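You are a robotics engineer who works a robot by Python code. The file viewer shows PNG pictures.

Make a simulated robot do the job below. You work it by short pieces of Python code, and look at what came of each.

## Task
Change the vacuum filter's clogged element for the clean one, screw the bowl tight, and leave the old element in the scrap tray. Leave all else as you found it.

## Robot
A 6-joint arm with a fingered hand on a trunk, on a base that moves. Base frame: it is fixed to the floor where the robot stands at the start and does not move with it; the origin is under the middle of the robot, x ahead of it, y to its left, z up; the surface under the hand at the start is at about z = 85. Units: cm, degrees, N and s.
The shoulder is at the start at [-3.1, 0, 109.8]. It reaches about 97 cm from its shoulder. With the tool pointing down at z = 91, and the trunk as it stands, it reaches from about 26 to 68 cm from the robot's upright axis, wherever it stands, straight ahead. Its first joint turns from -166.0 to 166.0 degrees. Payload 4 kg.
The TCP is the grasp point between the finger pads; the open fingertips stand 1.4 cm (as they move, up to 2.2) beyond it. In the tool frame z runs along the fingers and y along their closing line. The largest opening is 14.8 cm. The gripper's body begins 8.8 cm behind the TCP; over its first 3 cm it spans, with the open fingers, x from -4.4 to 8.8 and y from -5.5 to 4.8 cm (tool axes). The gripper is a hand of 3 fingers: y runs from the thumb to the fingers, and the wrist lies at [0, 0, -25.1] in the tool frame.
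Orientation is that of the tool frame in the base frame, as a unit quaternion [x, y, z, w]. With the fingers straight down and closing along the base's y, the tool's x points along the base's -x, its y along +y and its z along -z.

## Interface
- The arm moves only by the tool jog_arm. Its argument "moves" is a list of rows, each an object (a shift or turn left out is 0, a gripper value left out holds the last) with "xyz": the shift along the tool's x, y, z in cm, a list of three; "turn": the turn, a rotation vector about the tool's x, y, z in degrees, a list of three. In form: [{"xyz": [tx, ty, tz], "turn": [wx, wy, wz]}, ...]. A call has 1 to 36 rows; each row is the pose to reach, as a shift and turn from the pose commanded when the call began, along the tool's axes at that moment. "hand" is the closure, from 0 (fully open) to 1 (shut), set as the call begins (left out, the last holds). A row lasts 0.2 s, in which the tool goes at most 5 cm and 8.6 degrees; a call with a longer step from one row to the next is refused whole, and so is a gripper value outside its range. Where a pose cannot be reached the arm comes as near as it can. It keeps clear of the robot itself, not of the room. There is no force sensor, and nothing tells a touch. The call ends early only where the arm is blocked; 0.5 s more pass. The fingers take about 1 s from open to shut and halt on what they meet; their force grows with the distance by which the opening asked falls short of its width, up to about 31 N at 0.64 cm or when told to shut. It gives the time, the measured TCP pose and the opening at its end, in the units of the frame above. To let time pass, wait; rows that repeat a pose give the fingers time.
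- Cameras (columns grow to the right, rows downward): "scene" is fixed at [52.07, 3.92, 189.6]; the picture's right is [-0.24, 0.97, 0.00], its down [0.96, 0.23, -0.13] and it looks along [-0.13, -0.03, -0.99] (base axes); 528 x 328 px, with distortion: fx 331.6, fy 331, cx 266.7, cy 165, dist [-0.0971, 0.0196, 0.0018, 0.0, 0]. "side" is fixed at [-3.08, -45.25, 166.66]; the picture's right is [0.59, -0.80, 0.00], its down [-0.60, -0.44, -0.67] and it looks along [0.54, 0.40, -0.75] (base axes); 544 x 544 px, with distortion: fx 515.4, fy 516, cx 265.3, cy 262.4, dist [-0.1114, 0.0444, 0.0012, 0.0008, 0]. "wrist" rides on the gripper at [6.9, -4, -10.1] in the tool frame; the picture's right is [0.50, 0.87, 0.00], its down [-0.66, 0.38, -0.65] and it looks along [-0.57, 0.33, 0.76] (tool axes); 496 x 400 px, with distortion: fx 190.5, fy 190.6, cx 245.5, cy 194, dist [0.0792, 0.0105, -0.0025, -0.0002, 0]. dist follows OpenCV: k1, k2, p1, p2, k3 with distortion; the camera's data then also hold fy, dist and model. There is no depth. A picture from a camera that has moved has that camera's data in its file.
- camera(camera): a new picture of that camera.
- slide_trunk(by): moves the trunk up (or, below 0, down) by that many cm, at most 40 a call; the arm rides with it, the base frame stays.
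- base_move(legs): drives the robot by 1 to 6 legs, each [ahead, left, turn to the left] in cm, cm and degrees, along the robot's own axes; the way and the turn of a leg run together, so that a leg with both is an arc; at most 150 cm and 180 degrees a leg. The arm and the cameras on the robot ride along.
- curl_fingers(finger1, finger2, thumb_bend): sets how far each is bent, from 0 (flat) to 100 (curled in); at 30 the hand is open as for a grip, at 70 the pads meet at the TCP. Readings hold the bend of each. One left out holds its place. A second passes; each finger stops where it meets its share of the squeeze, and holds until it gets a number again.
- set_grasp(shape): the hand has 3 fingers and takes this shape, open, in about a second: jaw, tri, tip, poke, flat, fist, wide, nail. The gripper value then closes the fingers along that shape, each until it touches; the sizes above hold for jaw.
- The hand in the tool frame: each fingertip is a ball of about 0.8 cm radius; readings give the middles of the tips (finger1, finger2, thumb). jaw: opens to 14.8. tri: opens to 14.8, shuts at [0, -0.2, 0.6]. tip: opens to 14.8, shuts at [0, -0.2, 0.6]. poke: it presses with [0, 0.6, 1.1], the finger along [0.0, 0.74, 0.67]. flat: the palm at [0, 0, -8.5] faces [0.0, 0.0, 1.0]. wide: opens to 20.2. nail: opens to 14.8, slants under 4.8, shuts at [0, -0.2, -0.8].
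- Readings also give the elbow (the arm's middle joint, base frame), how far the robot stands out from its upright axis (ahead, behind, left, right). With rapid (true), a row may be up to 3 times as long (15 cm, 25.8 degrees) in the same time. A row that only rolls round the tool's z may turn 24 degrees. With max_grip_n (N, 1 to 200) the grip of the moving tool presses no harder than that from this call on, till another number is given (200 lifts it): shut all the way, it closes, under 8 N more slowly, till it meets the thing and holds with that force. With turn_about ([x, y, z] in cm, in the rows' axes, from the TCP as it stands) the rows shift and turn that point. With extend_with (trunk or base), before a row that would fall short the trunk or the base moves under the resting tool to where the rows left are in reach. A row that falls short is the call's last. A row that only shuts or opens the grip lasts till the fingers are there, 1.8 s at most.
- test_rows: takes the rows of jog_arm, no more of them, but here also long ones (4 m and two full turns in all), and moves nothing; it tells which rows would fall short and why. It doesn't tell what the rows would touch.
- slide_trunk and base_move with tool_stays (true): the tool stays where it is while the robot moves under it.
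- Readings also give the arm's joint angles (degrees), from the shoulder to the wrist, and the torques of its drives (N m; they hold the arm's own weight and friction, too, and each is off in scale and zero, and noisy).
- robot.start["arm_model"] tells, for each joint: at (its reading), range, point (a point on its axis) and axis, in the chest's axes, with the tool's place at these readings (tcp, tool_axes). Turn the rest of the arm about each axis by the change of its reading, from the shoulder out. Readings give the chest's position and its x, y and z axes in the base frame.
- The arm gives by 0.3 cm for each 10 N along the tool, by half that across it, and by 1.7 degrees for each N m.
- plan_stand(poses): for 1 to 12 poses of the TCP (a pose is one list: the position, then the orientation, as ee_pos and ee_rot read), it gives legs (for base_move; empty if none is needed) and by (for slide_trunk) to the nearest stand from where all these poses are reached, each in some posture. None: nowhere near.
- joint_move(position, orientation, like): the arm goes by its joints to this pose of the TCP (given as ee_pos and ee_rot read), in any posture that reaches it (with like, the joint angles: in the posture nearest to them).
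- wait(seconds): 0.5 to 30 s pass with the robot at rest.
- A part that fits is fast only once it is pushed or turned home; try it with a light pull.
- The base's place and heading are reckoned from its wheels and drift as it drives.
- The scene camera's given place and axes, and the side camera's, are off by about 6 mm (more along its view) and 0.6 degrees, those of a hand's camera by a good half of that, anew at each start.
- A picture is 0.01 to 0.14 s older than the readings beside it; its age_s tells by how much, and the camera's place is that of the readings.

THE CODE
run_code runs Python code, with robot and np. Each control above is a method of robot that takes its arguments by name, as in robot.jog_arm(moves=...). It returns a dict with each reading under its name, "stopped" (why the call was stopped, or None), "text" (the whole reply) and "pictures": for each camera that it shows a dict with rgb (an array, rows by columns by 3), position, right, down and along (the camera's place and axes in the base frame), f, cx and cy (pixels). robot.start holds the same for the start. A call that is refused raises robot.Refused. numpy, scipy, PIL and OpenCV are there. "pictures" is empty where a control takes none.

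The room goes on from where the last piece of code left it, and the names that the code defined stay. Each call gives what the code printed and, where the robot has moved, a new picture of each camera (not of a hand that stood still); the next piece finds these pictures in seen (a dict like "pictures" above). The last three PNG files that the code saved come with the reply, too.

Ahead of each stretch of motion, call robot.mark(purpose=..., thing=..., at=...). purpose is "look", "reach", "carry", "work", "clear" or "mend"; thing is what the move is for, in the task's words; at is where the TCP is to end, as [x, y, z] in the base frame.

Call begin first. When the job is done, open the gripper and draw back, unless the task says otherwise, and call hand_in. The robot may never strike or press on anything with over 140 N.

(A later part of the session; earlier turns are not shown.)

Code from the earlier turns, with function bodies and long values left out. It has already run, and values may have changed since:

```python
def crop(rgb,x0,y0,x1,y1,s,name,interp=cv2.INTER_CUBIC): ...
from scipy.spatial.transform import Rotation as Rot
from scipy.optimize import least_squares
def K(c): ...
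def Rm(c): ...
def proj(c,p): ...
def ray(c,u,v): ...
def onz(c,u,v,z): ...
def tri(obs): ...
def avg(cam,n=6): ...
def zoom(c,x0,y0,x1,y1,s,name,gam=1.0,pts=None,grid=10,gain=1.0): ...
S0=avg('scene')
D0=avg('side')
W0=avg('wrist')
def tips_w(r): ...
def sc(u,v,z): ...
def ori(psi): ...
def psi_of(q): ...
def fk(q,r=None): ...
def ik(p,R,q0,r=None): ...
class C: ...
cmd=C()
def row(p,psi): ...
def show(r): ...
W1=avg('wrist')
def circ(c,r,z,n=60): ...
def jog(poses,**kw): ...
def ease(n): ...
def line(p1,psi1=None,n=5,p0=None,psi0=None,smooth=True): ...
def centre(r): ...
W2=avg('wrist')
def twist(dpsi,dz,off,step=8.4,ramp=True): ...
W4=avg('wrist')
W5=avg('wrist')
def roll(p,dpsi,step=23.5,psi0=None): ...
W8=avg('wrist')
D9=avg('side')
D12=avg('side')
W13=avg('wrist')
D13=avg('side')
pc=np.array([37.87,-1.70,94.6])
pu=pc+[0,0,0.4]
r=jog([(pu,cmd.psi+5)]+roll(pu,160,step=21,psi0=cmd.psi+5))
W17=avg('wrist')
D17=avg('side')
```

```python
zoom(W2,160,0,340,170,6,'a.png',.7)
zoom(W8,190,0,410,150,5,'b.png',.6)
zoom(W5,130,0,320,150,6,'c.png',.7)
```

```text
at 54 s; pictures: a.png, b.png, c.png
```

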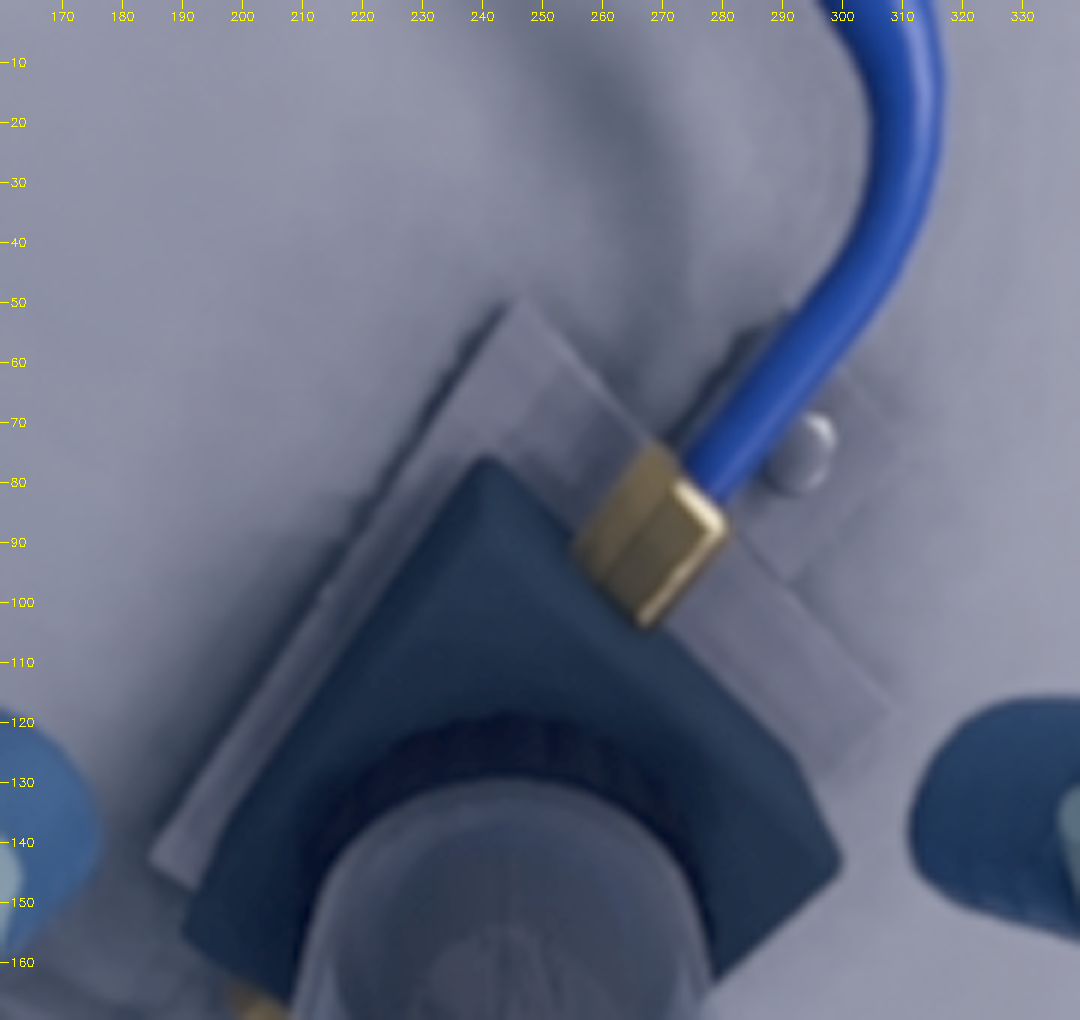

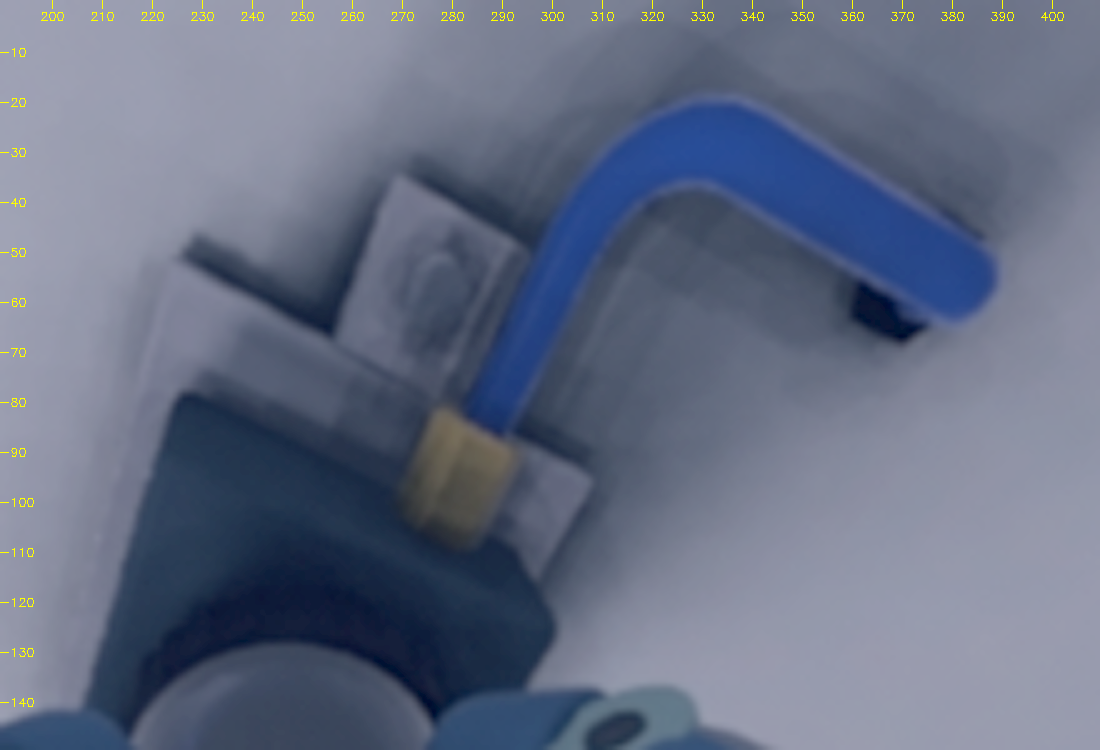

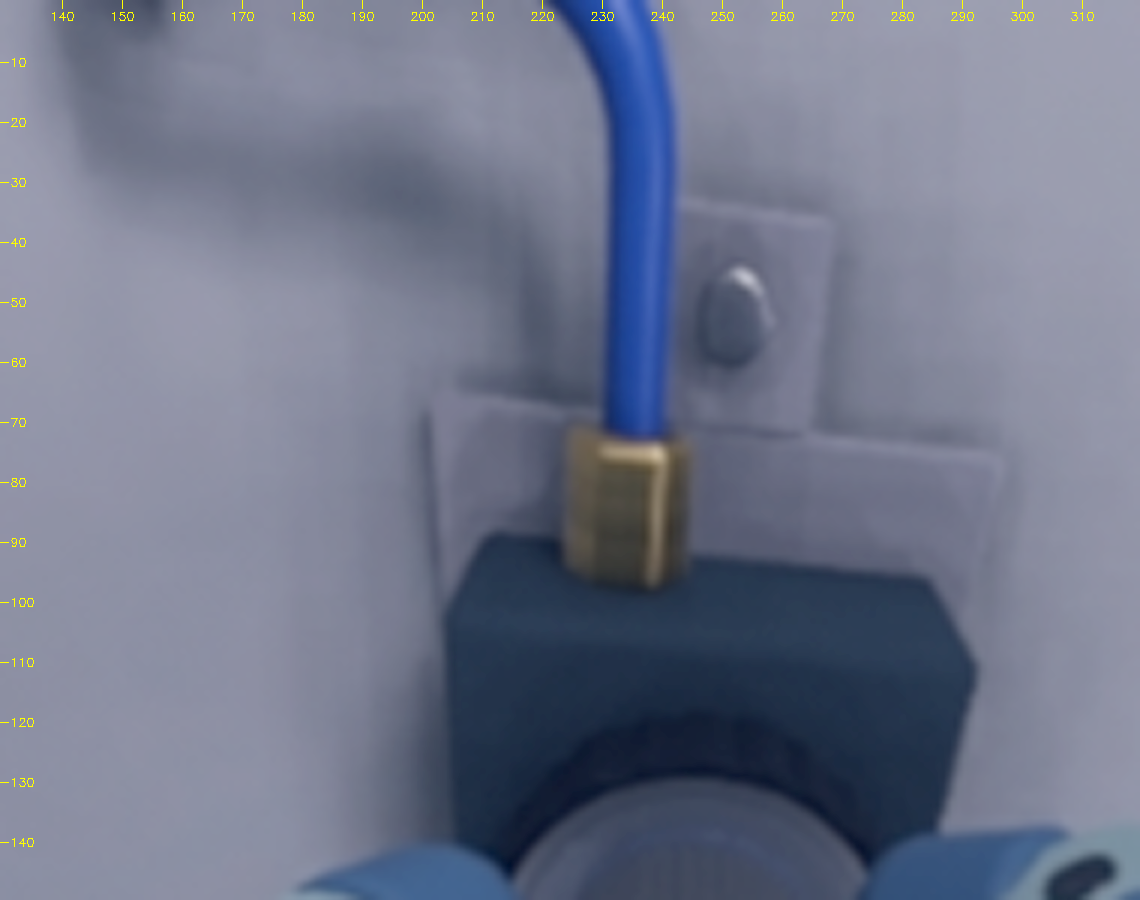

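```python
views={'W0':(W0,'w'),'W1':(W1,'w'),'W2':(W2,'w'),'W4':(W4,'w'),'W5':(W5,'w'),'W8':(W8,'w'),'D':(D0,'d'),'S':(S0,'s')}
obs={'pFR':[('W2',246.3,49.5),('W5',202.5,65.3),('W1',245,36)],
'pFL':[('W2',184.5,142.8),('W8',308.5,95.8),('W1',202,105),('S',278,173)],
'pNR':[('W2',308.5,118),('W5',296.5,76),('D',218.5,341),('W1',287,84)],
'pNL':[('W8',225,51),('D',177.5,318),('W4',184.5,92.5)],
'hNR':[('W2',300.2,143.3),('W5',292.3,111),('W1',280,100.3),('D',213.3,321.3),('S',254,143.7)],
'hFL':[('W2',190,154.8),('W8',301,125),('W1',208,108.5),('S',273.5,169.5)],
'hFR':[('W5',204,102),('D',233.3,298.5),('S',251,165.7),('W0',348,163.5)],
'hNL':[('W4',190.3,124.7),('D',183,306.5),('S',276.8,147)],
'screw':[('W5',252,52.5),('W2',293,75.3),('W1',275.5,54),('W0',342,135.5),('D',236.2,328.2)],
'old':[('W1',243.4,124.8),('D',204.8,279),('S',263.2,152.2),('W4',244.4,206.3),('W8',247,203.2),('W2',243.6,205.8),('W5',245.3,203.8)],
'new':[('W0',331.3,244),('D',233.8,200.6),('S',287,244.7)],
'footR':[('D',268.3,310),('S',232.2,175),('W0',308.5,158.7)],
'footL':[('W1',170.8,112.5),('W0',368.5,185),('S',289,184)]}
def corr(c,x):
    R=Rm(c);d=dict(c);Rn=Rot.from_rotvec(np.radians(x[3:6])).as_matrix()@R
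    d['position']=c['position']+x[:3]@R;d['right'],d['down'],d['along']=Rn;return d
def BA(views,obs,extra=None):
    names=list(obs);wv=[k for k in views if views[k][1]=='w']
    P0=np.array([tri([(views[v][0],a,b) for v,a,b in obs[n]])[0] for n in names])
    def un(x):
        g={'w':x[0:6],'d':x[6:12],'s':x[12:18]};pv=x[18:18+6*len(wv)].reshape(-1,6)
        cs={k:corr(c,g[t]+(pv[wv.index(k)] if t=='w' else 0)) for k,(c,t) in views.items()}
        return g,pv,cs,dict(zip(names,x[18+6*len(wv):].reshape(-1,3)))
    def f(x):
        g,pv,cs,Pn=un(x);res=[g['w']/[.2,.2,.25,.3,.3,.3],g['d']/[.5,.5,.8,.5,.5,.5],g['s']/[.5,.5,.8,.5,.5,.5],(pv/[.06,.06,.06,.12,.12,.12]).ravel()]
        for n in names:
            for v,a,b in obs[n]: res.append((proj(cs[v],Pn[n])[0]-[a,b])/0.6)
        if extra: res.append(extra(Pn,cs))
        return np.concatenate(res)
    s=least_squares(f,np.r_[np.zeros(18+6*len(wv)),P0.ravel()],loss='soft_l1')
    g,pv,cs,Pn=un(s.x)
    for k in g: print(k,g[k].round(2))
    for n in names: print(n,Pn[n].round(2),[(v,tuple((proj(cs[v],Pn[n])[0]-[a,b]).round(1).tolist())) for v,a,b in obs[n]])
    return g,Pn
def ex(Pn,cs):
    pz=np.array([Pn[k][2] for k in ('pFR','pFL','pNR','pNL')]);hz=np.array([Pn[k][2] for k in ('hNR','hFL','hFR','hNL')])
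    return np.r_[(pz-pz.mean())/.03,(hz-hz.mean())/.03,(Pn['footR'][2]-Pn['footL'][2])/.05,(Pn['old'][:2]-[37.865,-1.68])/.05]
G,PN=BA(views,obs,ex)
```

```text
w [ 0.15  0.12  0.05  0.1   0.06 -0.03]
d [0.04 0.07 0.15 0.12 0.03 0.04]
s [-0.18  0.15  0.52  0.28  0.55  0.07]
pFR [42.15 -6.27 85.17] [('W2', (0.0, -0.0)), ('W5', (0.0, 0.0)), ('W1', (-0.0, -0.0))]
pFL [41.39  3.67 85.18] [('W2', (-0.0, -0.5)), ('W8', (-0.2, -0.5)), ('W1', (-0.1, -0.1)), ('S', (-0.3, -0.1))]
pNR [34.32 -6.94 85.17] [('W2', (-0.1, -0.3)), ('W5', (-0.0, 0.2)), ('D', (0.8, -0.2)), ('W1', (0.6, 1.4))]
pNL [33.49  3.01 85.16] [('W8', (0.2, 0.2)), ('D', (-0.4, -0.3)), ('W4', (-0.4, 0.1))]
hNR [34.84 -5.37 89.09] [('W2', (-0.3, 0.6)), ('W5', (-0.1, -0.4)), ('W1', (0.0, -0.4)), ('D', (-0.2, 1.4)), ('S', (0.3, 0.3))]
hFL [40.81  2.09 89.07] [('W2', (-0.0, 0.2)), ('W8', (0.0, 0.3)), ('W1', (-0.2, 0.1)), ('S', (-0.1, -1.0))]
hFR [41.42 -4.78 89.08] [('W5', (0.1, 0.0)), ('D', (-0.2, -0.2)), ('S', (-0.0, -0.6)), ('W0', (-0.7, 0.1))]
hNL [34.22  1.52 89.08] [('W4', (0.0, -0.0)), ('D', (-0.1, 0.3)), ('S', (-0.1, 0.3))]
screw [38.3  -7.85 85.45] [('W5', (0.7, -0.2)), ('W2', (-0.3, 0.0)), ('W1', (-0.2, -0.3)), ('W0', (0.2, 0.2)), ('D', (0.1, -0.1))]
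old [37.82 -1.69 96.04] [('W1', (-0.1, 0.6)), ('D', (0.3, -0.0)), ('S', (0.0, 0.3)), ('W4', (0.4, 0.1)), ('W8', (0.0, -0.3)), ('W2', (0.3, -0.0)), ('W5', (-0.3, 0.1))]
new [61.79 11.33 90.59] [('W0', (0.0, 0.2)), ('D', (0.1, 0.2)), ('S', (0.2, -0.0))]
footR [ 45.49 -10.05  85.24] [('D', (-0.2, -0.2)), ('S', (0.1, 0.1)), ('W0', (-0.3, -0.5))]
footL [44.04  7.9  85.24] [('W1', (0.0, -0.3)), ('W0', (1.0, 0.1)), ('S', (-0.1, 0.2))]
at 54 s; pictures: none, as the robot has not moved
```

```python
def path(pts,psi1=None,vmax=3.5,v0=0.8,v1=0.5,acc=0.9,rad=3.0,psi_span=(0,1)):
    """rows along a polyline with rounded corners; speeds in cm per row"""
    P=[cmd.p.copy()]+[np.array(p,float) for p in pts]
    Q=[P[0]]
    for i in range(1,len(P)-1):
        a,b,c=P[i-1],P[i],P[i+1];la=np.linalg.norm(b-a);lc=np.linalg.norm(c-b)
        rr=rad[i-1] if hasattr(rad,'__len__') else rad
        d0=min(rr,la*(1 if i==1 else .5));d1=min(rr,lc*(1 if i==len(P)-2 else .5))
        s=b+(a-b)/la*d0;e=b+(c-b)/lc*d1
        for t in np.linspace(0,1,15): Q.append((1-t)**2*s+2*t*(1-t)*b+t*t*e)
    Q.append(P[-1]);Q=np.array(Q)
    L=np.r_[0,np.cumsum(np.linalg.norm(np.diff(Q,axis=0),axis=1))]
    ss=np.linspace(0,L[-1],800)
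    v=np.minimum(vmax,np.minimum(np.sqrt(v0**2+2*acc*ss),np.sqrt(v1**2+2*acc*0.6*(L[-1]-ss))))
    t=np.r_[0,np.cumsum(np.diff(ss)/((v[1:]+v[:-1])/2))]
    n=int(np.ceil(t[-1]))
    psi1=cmd.psi if psi1 is None else psi1
    n=max(n,int(np.ceil(abs(psi1-cmd.psi)/8.4/(psi_span[1]-psi_span[0]))))
    u=np.arange(1,n+1)/n
    si=np.interp(u*t[-1],t,ss)
    a=np.clip((u-psi_span[0])/(psi_span[1]-psi_span[0]),0,1)
    return [(np.array([np.interp(s,L,Q[:,k]) for k in range(3)]),cmd.psi+(psi1-cmd.psi)*aa) for s,aa in zip(si,a)]
B=np.array([34.5,-17.5])
ps=path([[37.87,-1.7,104.2],[B[0],B[1],104.2],[B[0],B[1],89.75]],rad=[2.4,7.0],v0=0.5,v1=0.25,vmax=3.2,acc=0.6)
print(len(ps));print(np.array([p for p,s in ps]).round(1))
robot.mark(purpose='carry',thing='bowl',at=[34.5,-17.5,89.6])
r=jog(ps);centre(r);r18=r
W18=avg('wrist');D18=avg('side');S18=avg('scene')
zoom(W18,130,70,360,300,5,'a.png',.7)
zoom(D18,165,250,335,390,7,'b.png',.7)
```

```text
18
[[ 37.9  -1.7  95.7]
 [ 37.9  -1.7  97. ]
 [ 37.9  -1.7  98.8]
 [ 37.9  -1.7 101.2]
 [ 37.7  -2.5 103.8]
 [ 37.1  -5.4 104.2]
 [ 36.5  -8.3 104.2]
 [ 35.8 -11.3 104.2]
 [ 35.2 -14.2 103.5]
 [ 34.7 -16.4 101.7]
 [ 34.5 -17.3  99.3]
 [ 34.5 -17.5  97. ]
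 [ 34.5 -17.5  94.9]
 [ 34.5 -17.5  93.3]
 [ 34.5 -17.5  91.9]
 [ 34.5 -17.5  90.9]
 [ 34.5 -17.5  90.1]
 [ 34.5 -17.5  89.8]]
t 59.2 stop None pos [34.5, -17.51, 89.76] psi -91.9 tilt [0. 0.] w 4.63
  q [25.6, 17.7, 0.0, 121.8, 6.9, 32.7, -29.3] tau [0.38, -13.85, -0.9, -5.84, 0.33, 0.05, 0.3] tips [[2.64, 1.59, 0.52], [-2.42, 1.58, 0.46], [0.05, -2.8, 0.51]] bend [58.0, 59.0, 58.0]
  centre tool [0.11 0.12] rad 2.92 world [ 34.63 -17.4   89.26]
at 59 s; pictures: scene, wrist, side, a.png, b.png
```

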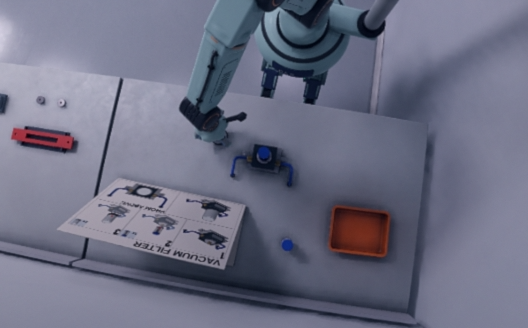

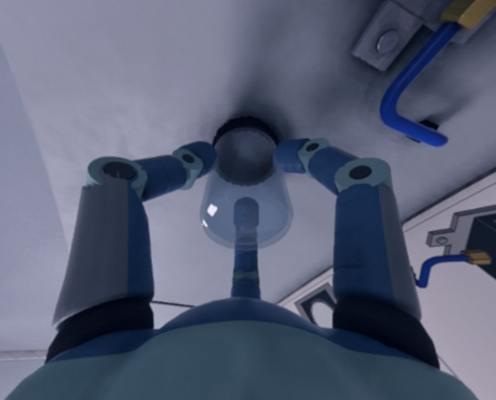

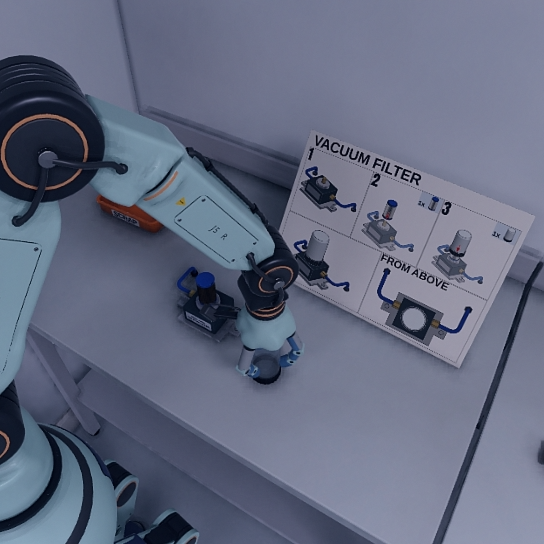

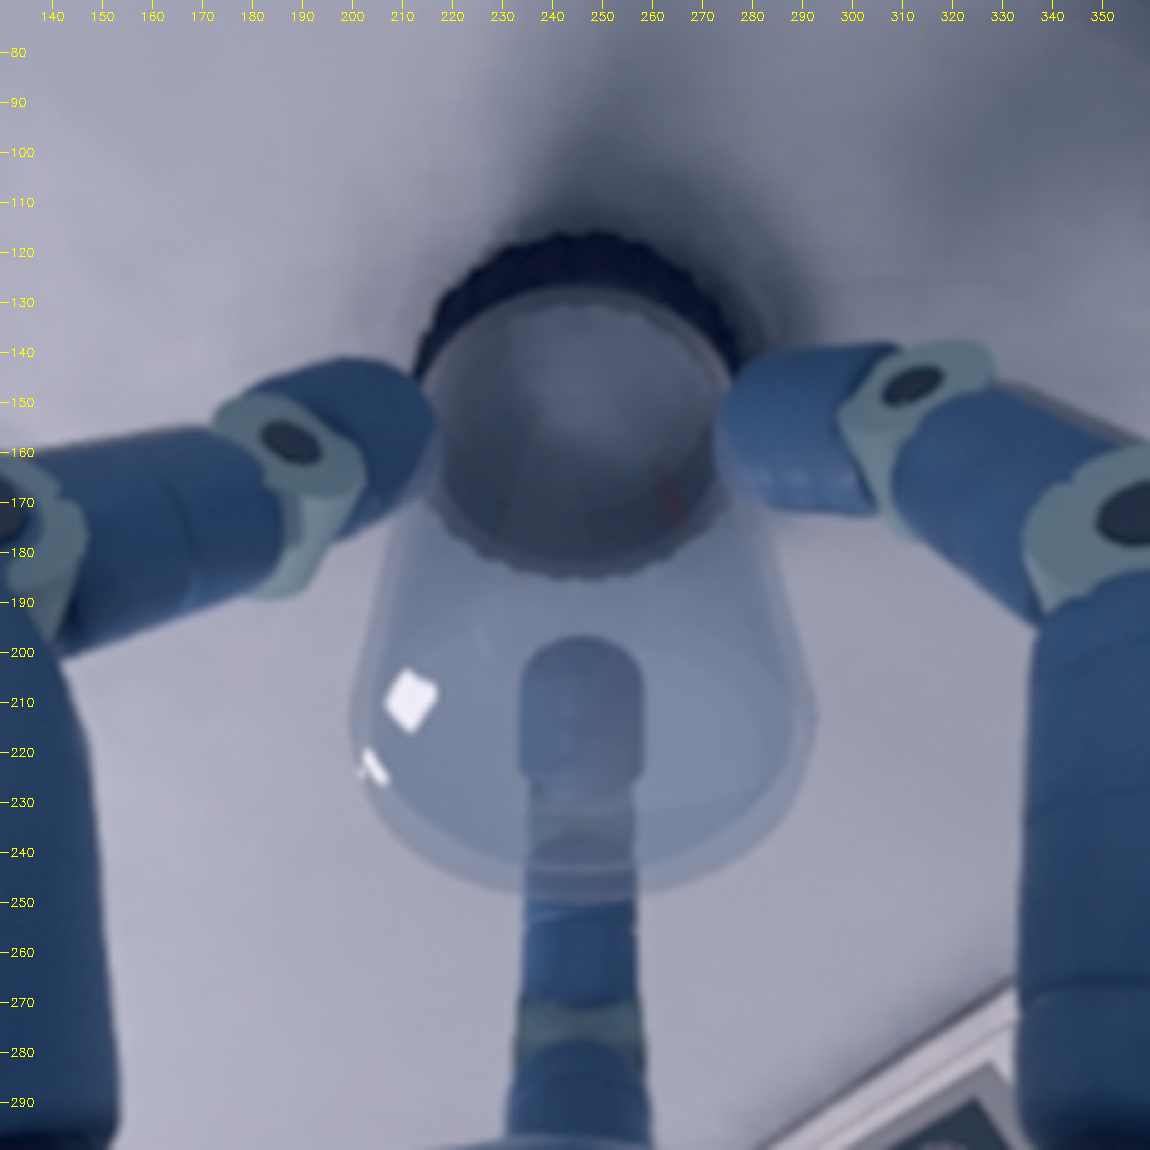

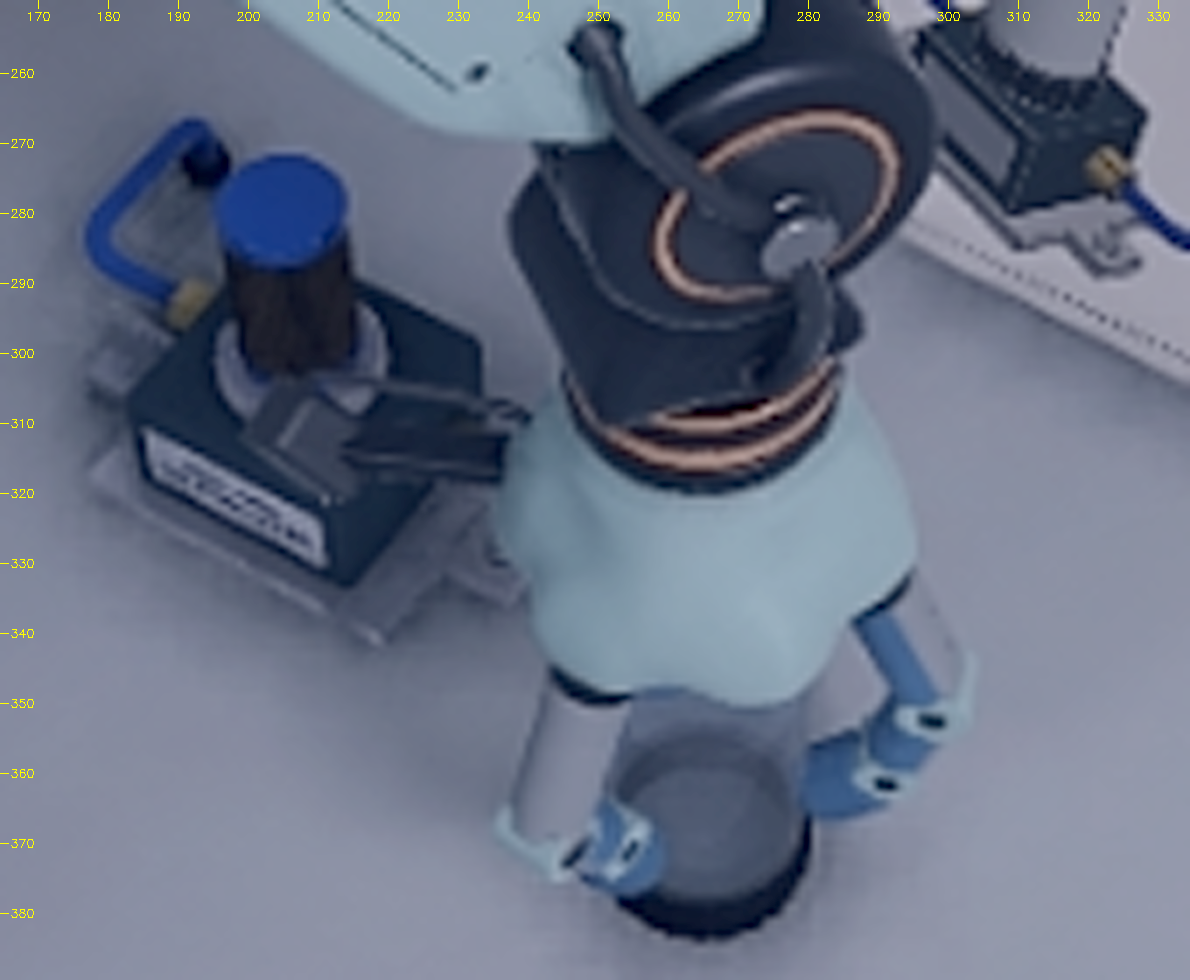

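```python
r=jog(line([B[0],B[1],89.38],n=2));centre(r);r19=r
```

```text
t 60.0 stop None pos [34.51, -17.38, 89.47] psi -91.9 tilt [ 0.08 -0.08] w 4.63
  q [25.5, 18.0, 0.0, 121.9, 7.0, 32.2, -29.2] tau [-0.35, -12.97, -0.56, -4.83, 0.48, 0.29, 0.3] tips [[2.49, 1.62, 0.5], [-2.42, 1.58, 0.46], [0.05, -2.8, 0.51]] bend [59.0, 59.0, 58.0]
  centre tool [0.05 0.08] rad 2.88 world [ 34.6  -17.34  88.98]
at 60 s; pictures: scene, wrist, side
```

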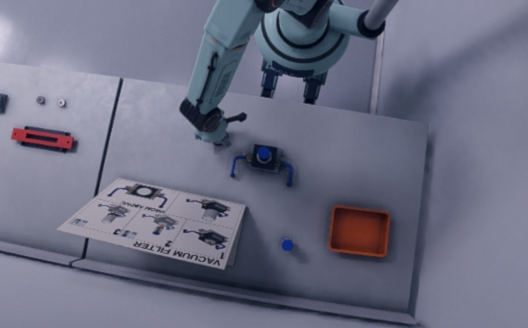

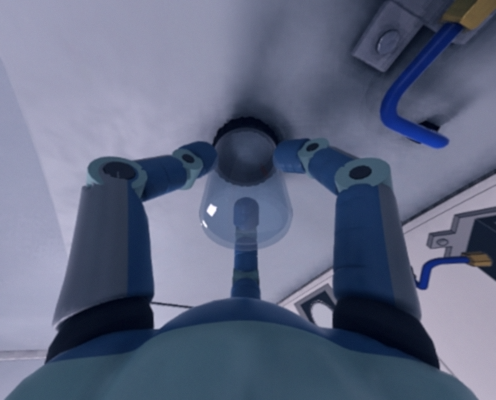

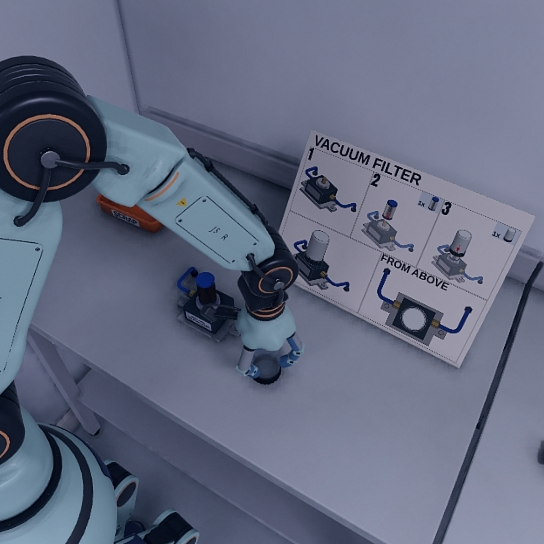

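```python
F=np.array([37.85,-1.68])
robot.mark(purpose='clear',thing='bowl',at=[34.5,-17.5,96])
r=jog([(cmd.p.copy(),cmd.psi)],hand=0.48)
robot.mark(purpose='reach',thing='clogged element',at=[F[0],F[1],94.4])
ps=path([[B[0],B[1],100.2],[F[0],F[1],100.2],[F[0],F[1],94.4]],rad=[5.0,2.0],v0=0.8,v1=0.4,vmax=3.2,acc=0.9)
print(np.array([p for p,s in ps]).round(1))
r=jog(ps);r20=r
W20=avg('wrist');D20=avg('side');S20=avg('scene')
zoom(W20,130,70,360,300,5,'a.png',.7)
zoom(D20,165,250,335,390,7,'b.png',.7)
```

```text
t 61.1 stop None pos [34.45, -17.27, 89.31] psi -91.9 tilt [0. 0.] w 7.65
  q [25.5, 18.1, 0.0, 121.9, 7.0, 32.3, -29.3] tau [0.5, -13.67, -0.57, -5.84, 0.29, 0.15, 0.31] tips [[4.04, 2.31, 0.59], [-4.19, 2.44, 0.63], [0.03, -4.58, 0.56]] bend [49.0, 49.0, 49.0]
[[ 34.5 -17.5  90.6]
 [ 34.5 -17.5  92.7]
 [ 34.5 -17.5  95.6]
 [ 34.7 -16.6  98.5]
 [ 35.2 -14.1 100.1]
 [ 35.9 -11.  100.2]
 [ 36.5  -8.  100.2]
 [ 37.2  -4.9 100.2]
 [ 37.7  -2.4  99.9]
 [ 37.8  -1.7  97.9]
 [ 37.8  -1.7  96.2]
 [ 37.8  -1.7  95. ]
 [ 37.8  -1.7  94.4]]
t 64.1 stop None pos [37.78, -1.71, 94.44] psi -91.9 tilt [0. 0.] w 7.61
  q [2.5, 10.8, 0.0, 121.0, 0.5, 39.5, -1.0] tau [0.34, -12.09, -0.54, -6.52, 0.41, 0.0, 0.28] tips [[4.04, 2.31, 0.59], [-4.19, 2.44, 0.63], [0.03, -4.58, 0.56]] bend [49.0, 49.0, 50.0]
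at 64 s; pictures: scene, wrist, side, a.png, b.png
```

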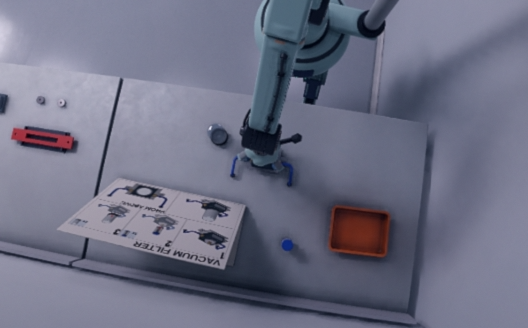

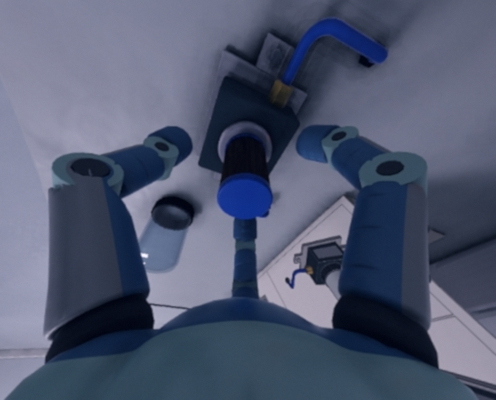

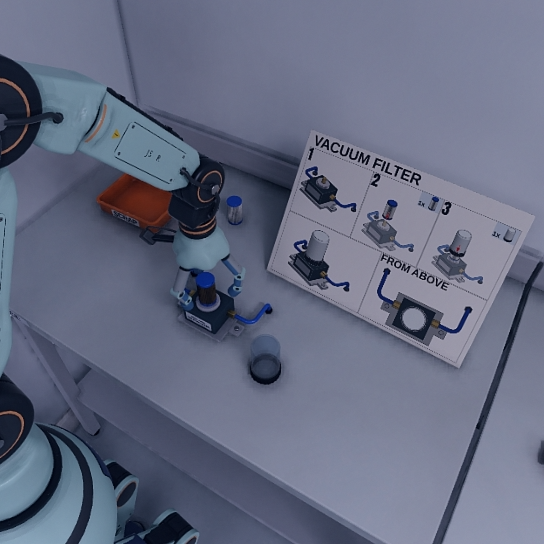

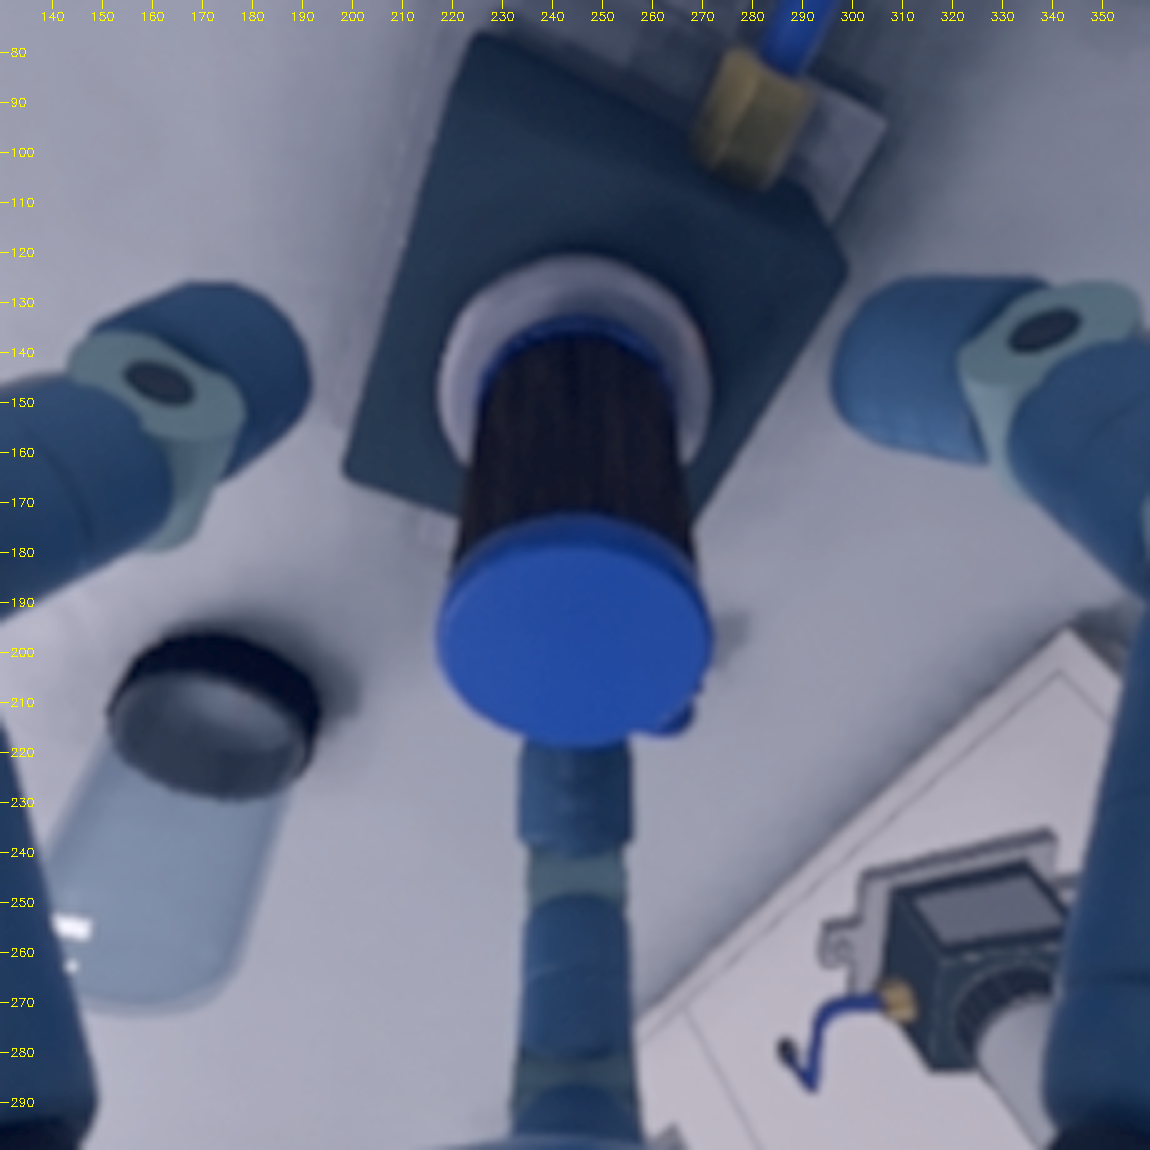

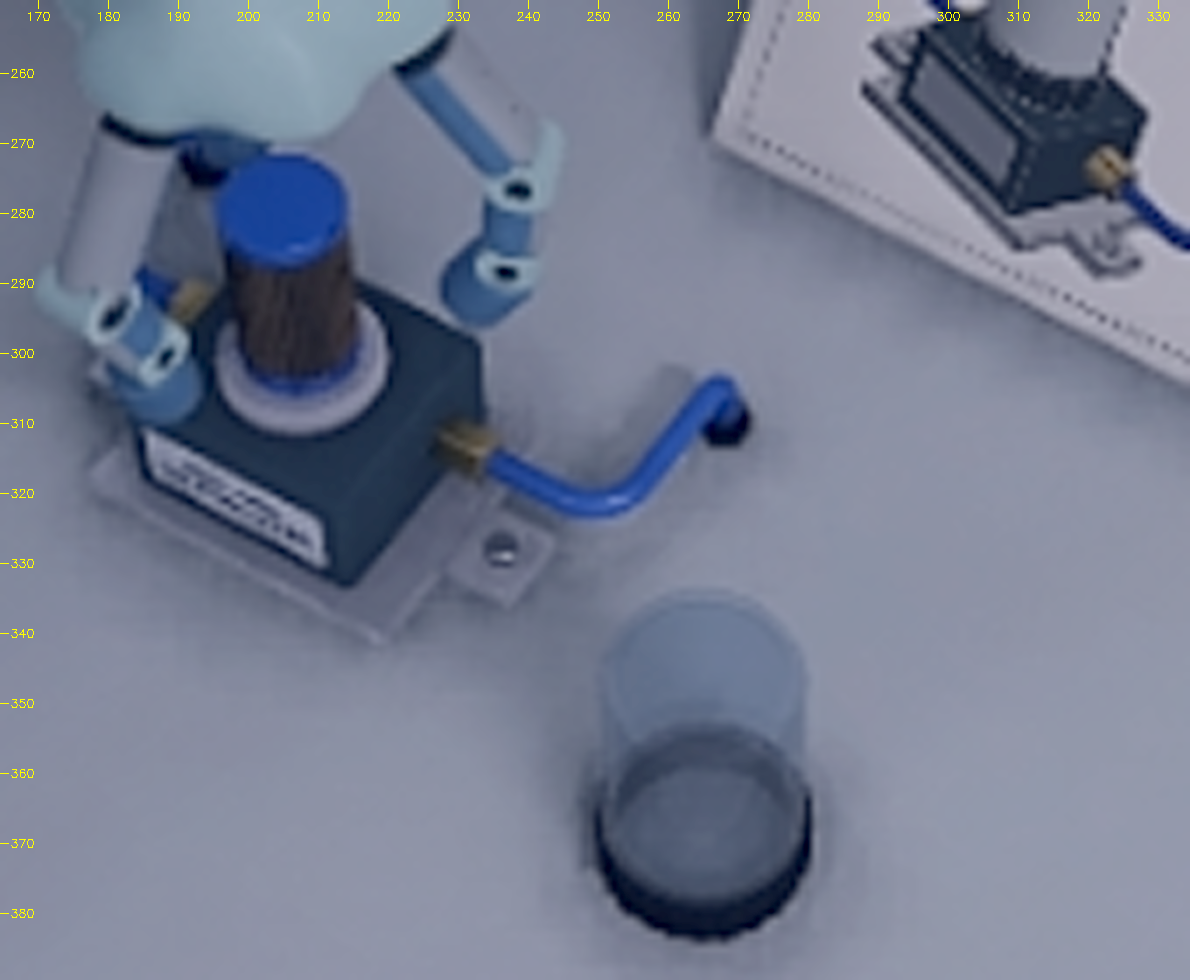

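```python
r=jog([(cmd.p.copy(),cmd.psi)],hand=1.0,max_grip_n=25);centre(r);r21=r
W21=avg('wrist');D21=avg('side')
robot.mark(purpose='work',thing='clogged element',at=[F[0],F[1],95.1])
r=jog(line([F[0],F[1],95.1],n=3));centre(r);r22=r
W22=avg('wrist');D22=avg('side')
zoom(W21,180,100,310,230,7,'a.png',.7)
zoom(W22,180,100,310,230,7,'b.png',.7)
zoom(D22,165,250,285,350,9,'c.png',.7)
```

```text
t 66.4 stop None pos [37.81, -1.76, 94.42] psi -91.9 tilt [0. 0.] w 2.84
  q [2.6, 10.8, 0.0, 121.0, 0.6, 39.4, -1.0] tau [-0.61, -12.88, -0.73, -6.54, 0.32, 0.1, 0.28] tips [[1.85, 1.09, 0.51], [-1.83, 1.05, 0.63], [0.01, -2.06, 0.46]] bend [63.0, 63.0, 62.0]
  centre tool [0.02 0.05] rad 2.11 world [37.86 -1.74 93.89]
t 67.5 stop None pos [37.88, -1.63, 95.12] psi -92.1 tilt [-0.   -0.16] w 2.89
  q [2.3, 10.0, 0.0, 120.8, 0.3, 40.4, -0.6] tau [-1.43, -12.0, -0.7, -6.46, 0.71, 0.23, 0.33] tips [[1.85, 1.09, 0.51], [-1.74, 1.0, 0.66], [0.01, -2.06, 0.46]] bend [63.0, 64.0, 62.0]
  centre tool [0.08 0.01] rad 2.07 world [37.89 -1.55 94.58]
at 68 s; pictures: scene, wrist, side, a.png, b.png, c.png
```

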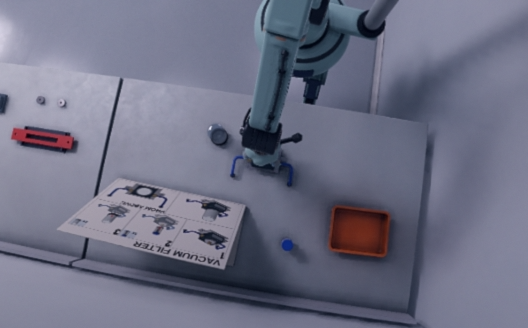

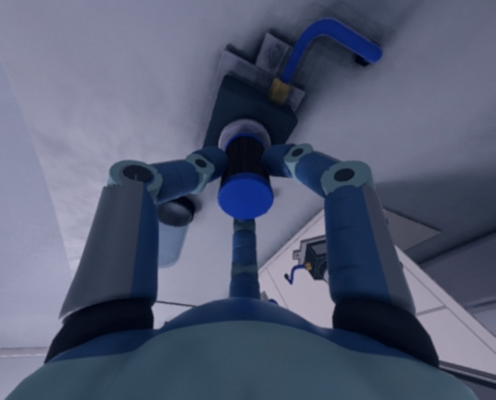

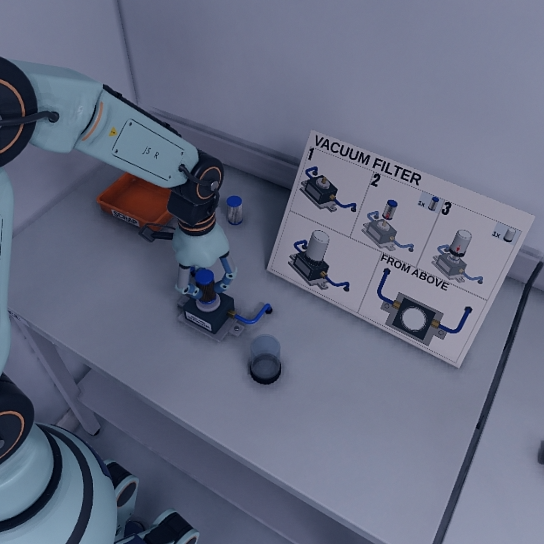

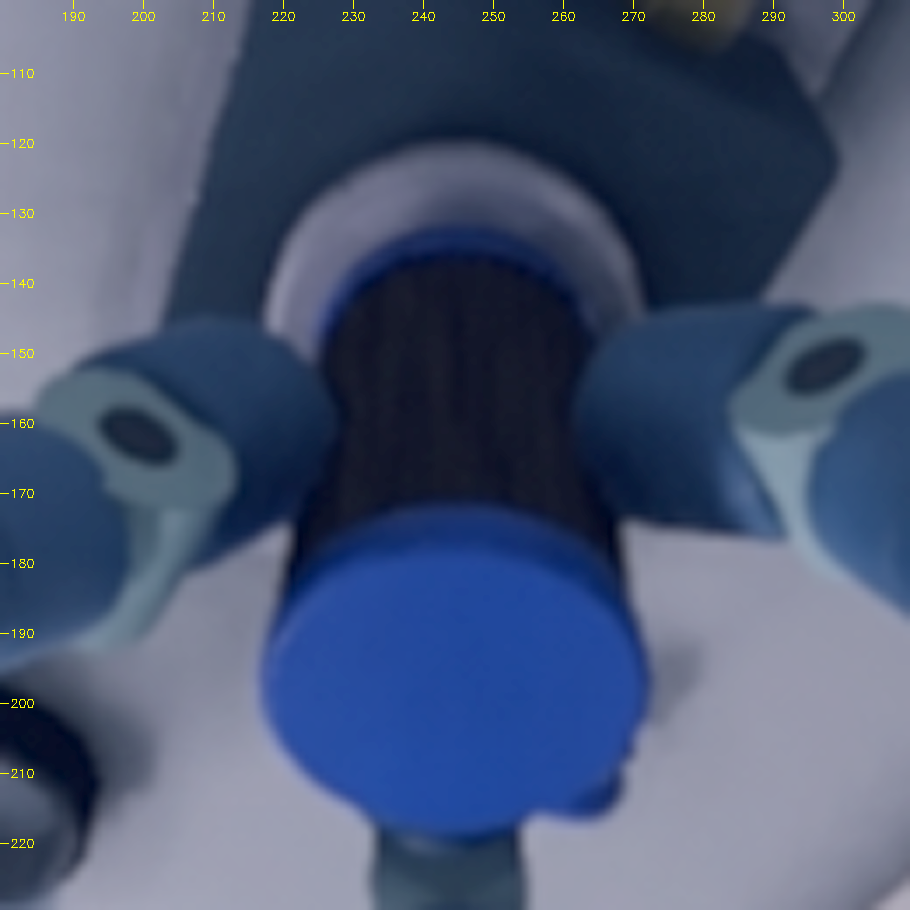

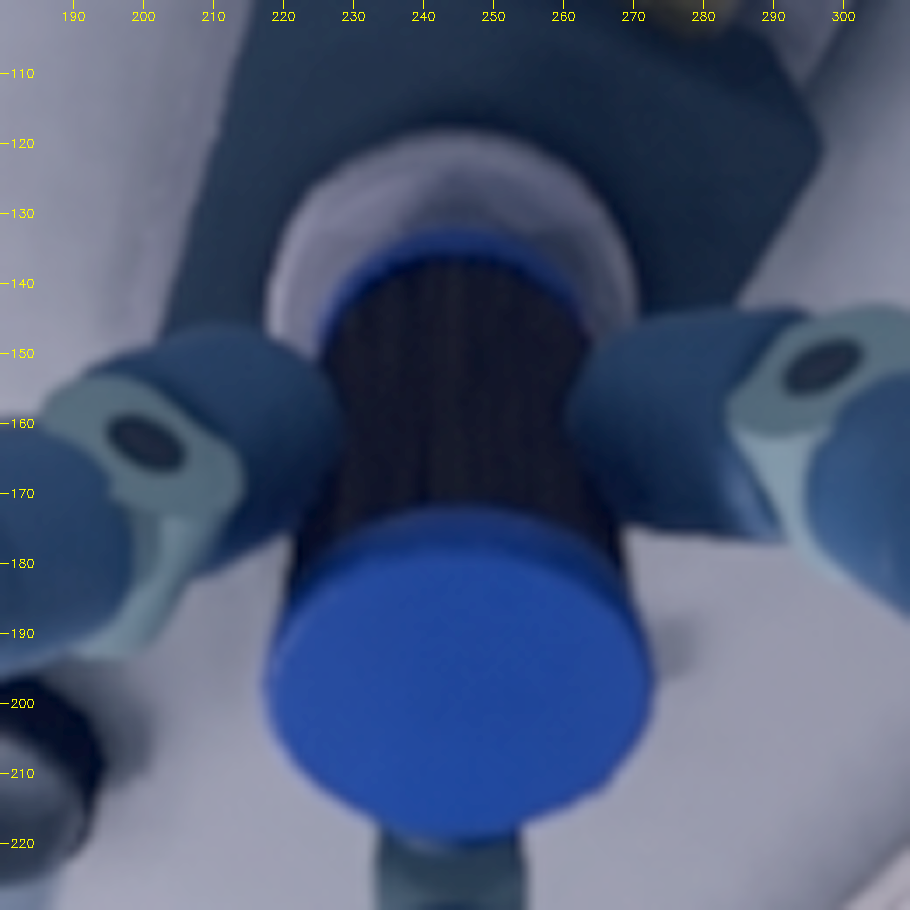

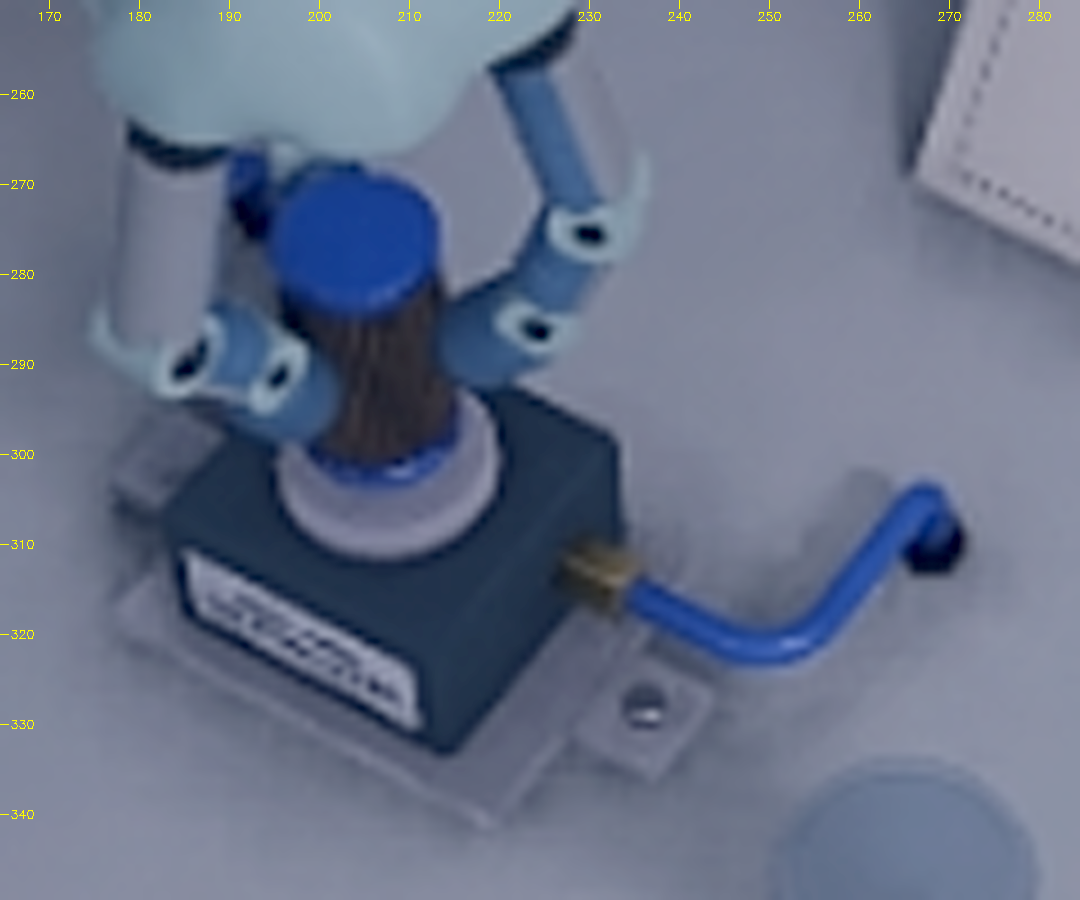

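```python
Dc=lambda c:corr(c,G['d']);Sc=lambda c:corr(c,G['s']);Wc=lambda c:corr(c,G['w'])
TC=[]
for d,s in [((154.4,223.5),(334,206)),((97.5,199),(390,212.3)),((132.5,169.7),(386.7,256.7)),((187.2,190),(329.3,250.7))]:
    p,e=tri([(Dc(D0),*d),(Sc(S0),*s)]);print(p.round(1),e);TC.append(p)
TC=np.array(TC);print(TC.mean(0))
```

```text
[47.5 22.5 88.3] [array([-0.5, -0. ]), array([-0.3,  0.2])]
[45.5 39.6 88.1] [array([-1.3, -0.1]), array([-0.9,  0.5])]
[58.8 41.8 87.2] [array([-0.7, -0. ]), array([-0.5,  0.3])]
[60.7 24.4 87.9] [array([ 0.9, -0. ]), array([ 0.6, -0.3])]
[53.12200114 32.06267777 87.89101595]
at 68 s; pictures: none, as the robot has not moved
```

```python
TR=np.array([52.8,31.6])
ps=path([[F[0],F[1],100.3],[TR[0],TR[1],98.5],[TR[0],TR[1],89.4]],rad=[2.2,6.0],v0=0.6,v1=0.25,vmax=4.0,acc=0.7)
print(np.array([p for p,s in ps]).round(1))
robot.mark(purpose='carry',thing='clogged element',at=[TR[0],TR[1],89.2])
r=jog(ps);centre(r);r23=r
W23=avg('wrist');D23=avg('side');S23=avg('scene')
zoom(W23,130,70,360,300,5,'a.png',.7)
zoom(D23,80,150,290,350,5,'b.png',.7)
zoom(S23,220,130,310,200,12,'c.png',.7)
```

```text
[[ 37.8  -1.7  96. ]
 [ 37.8  -1.7  97.5]
 [ 38.   -1.3  99.6]
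 [ 39.1   1.2 100.1]
 [ 40.5   4.3 100. ]
 [ 42.1   7.8  99.8]
 [ 43.7  11.3  99.6]
 [ 45.2  14.8  99.4]
 [ 46.8  18.3  99.2]
 [ 48.4  21.8  99. ]
 [ 49.8  25.   98.9]
 [ 51.1  27.8  98.5]
 [ 52.1  30.   97.3]
 [ 52.6  31.2  95.4]
 [ 52.8  31.6  93.4]
 [ 52.8  31.6  91.9]
 [ 52.8  31.6  90.7]
 [ 52.8  31.6  89.8]
 [ 52.8  31.6  89.4]]
t 71.7 stop None pos [52.54, 31.54, 89.32] psi -92.1 tilt [-0.08 -0.08] w 2.89
  q [-30.2, 46.3, 0.0, 66.6, -5.1, 59.6, 34.4] tau [-2.14, -22.26, -0.78, -7.42, 0.35, -0.01, 0.31] tips [[1.85, 1.09, 0.51], [-1.82, 0.97, 0.61], [0.01, -2.06, 0.46]] bend [63.0, 64.0, 62.0]
  centre tool [0.05 0.03] rad 2.09 world [52.57 31.59 88.79]
at 72 s; pictures: scene, wrist, side, a.png, b.png, c.png
```

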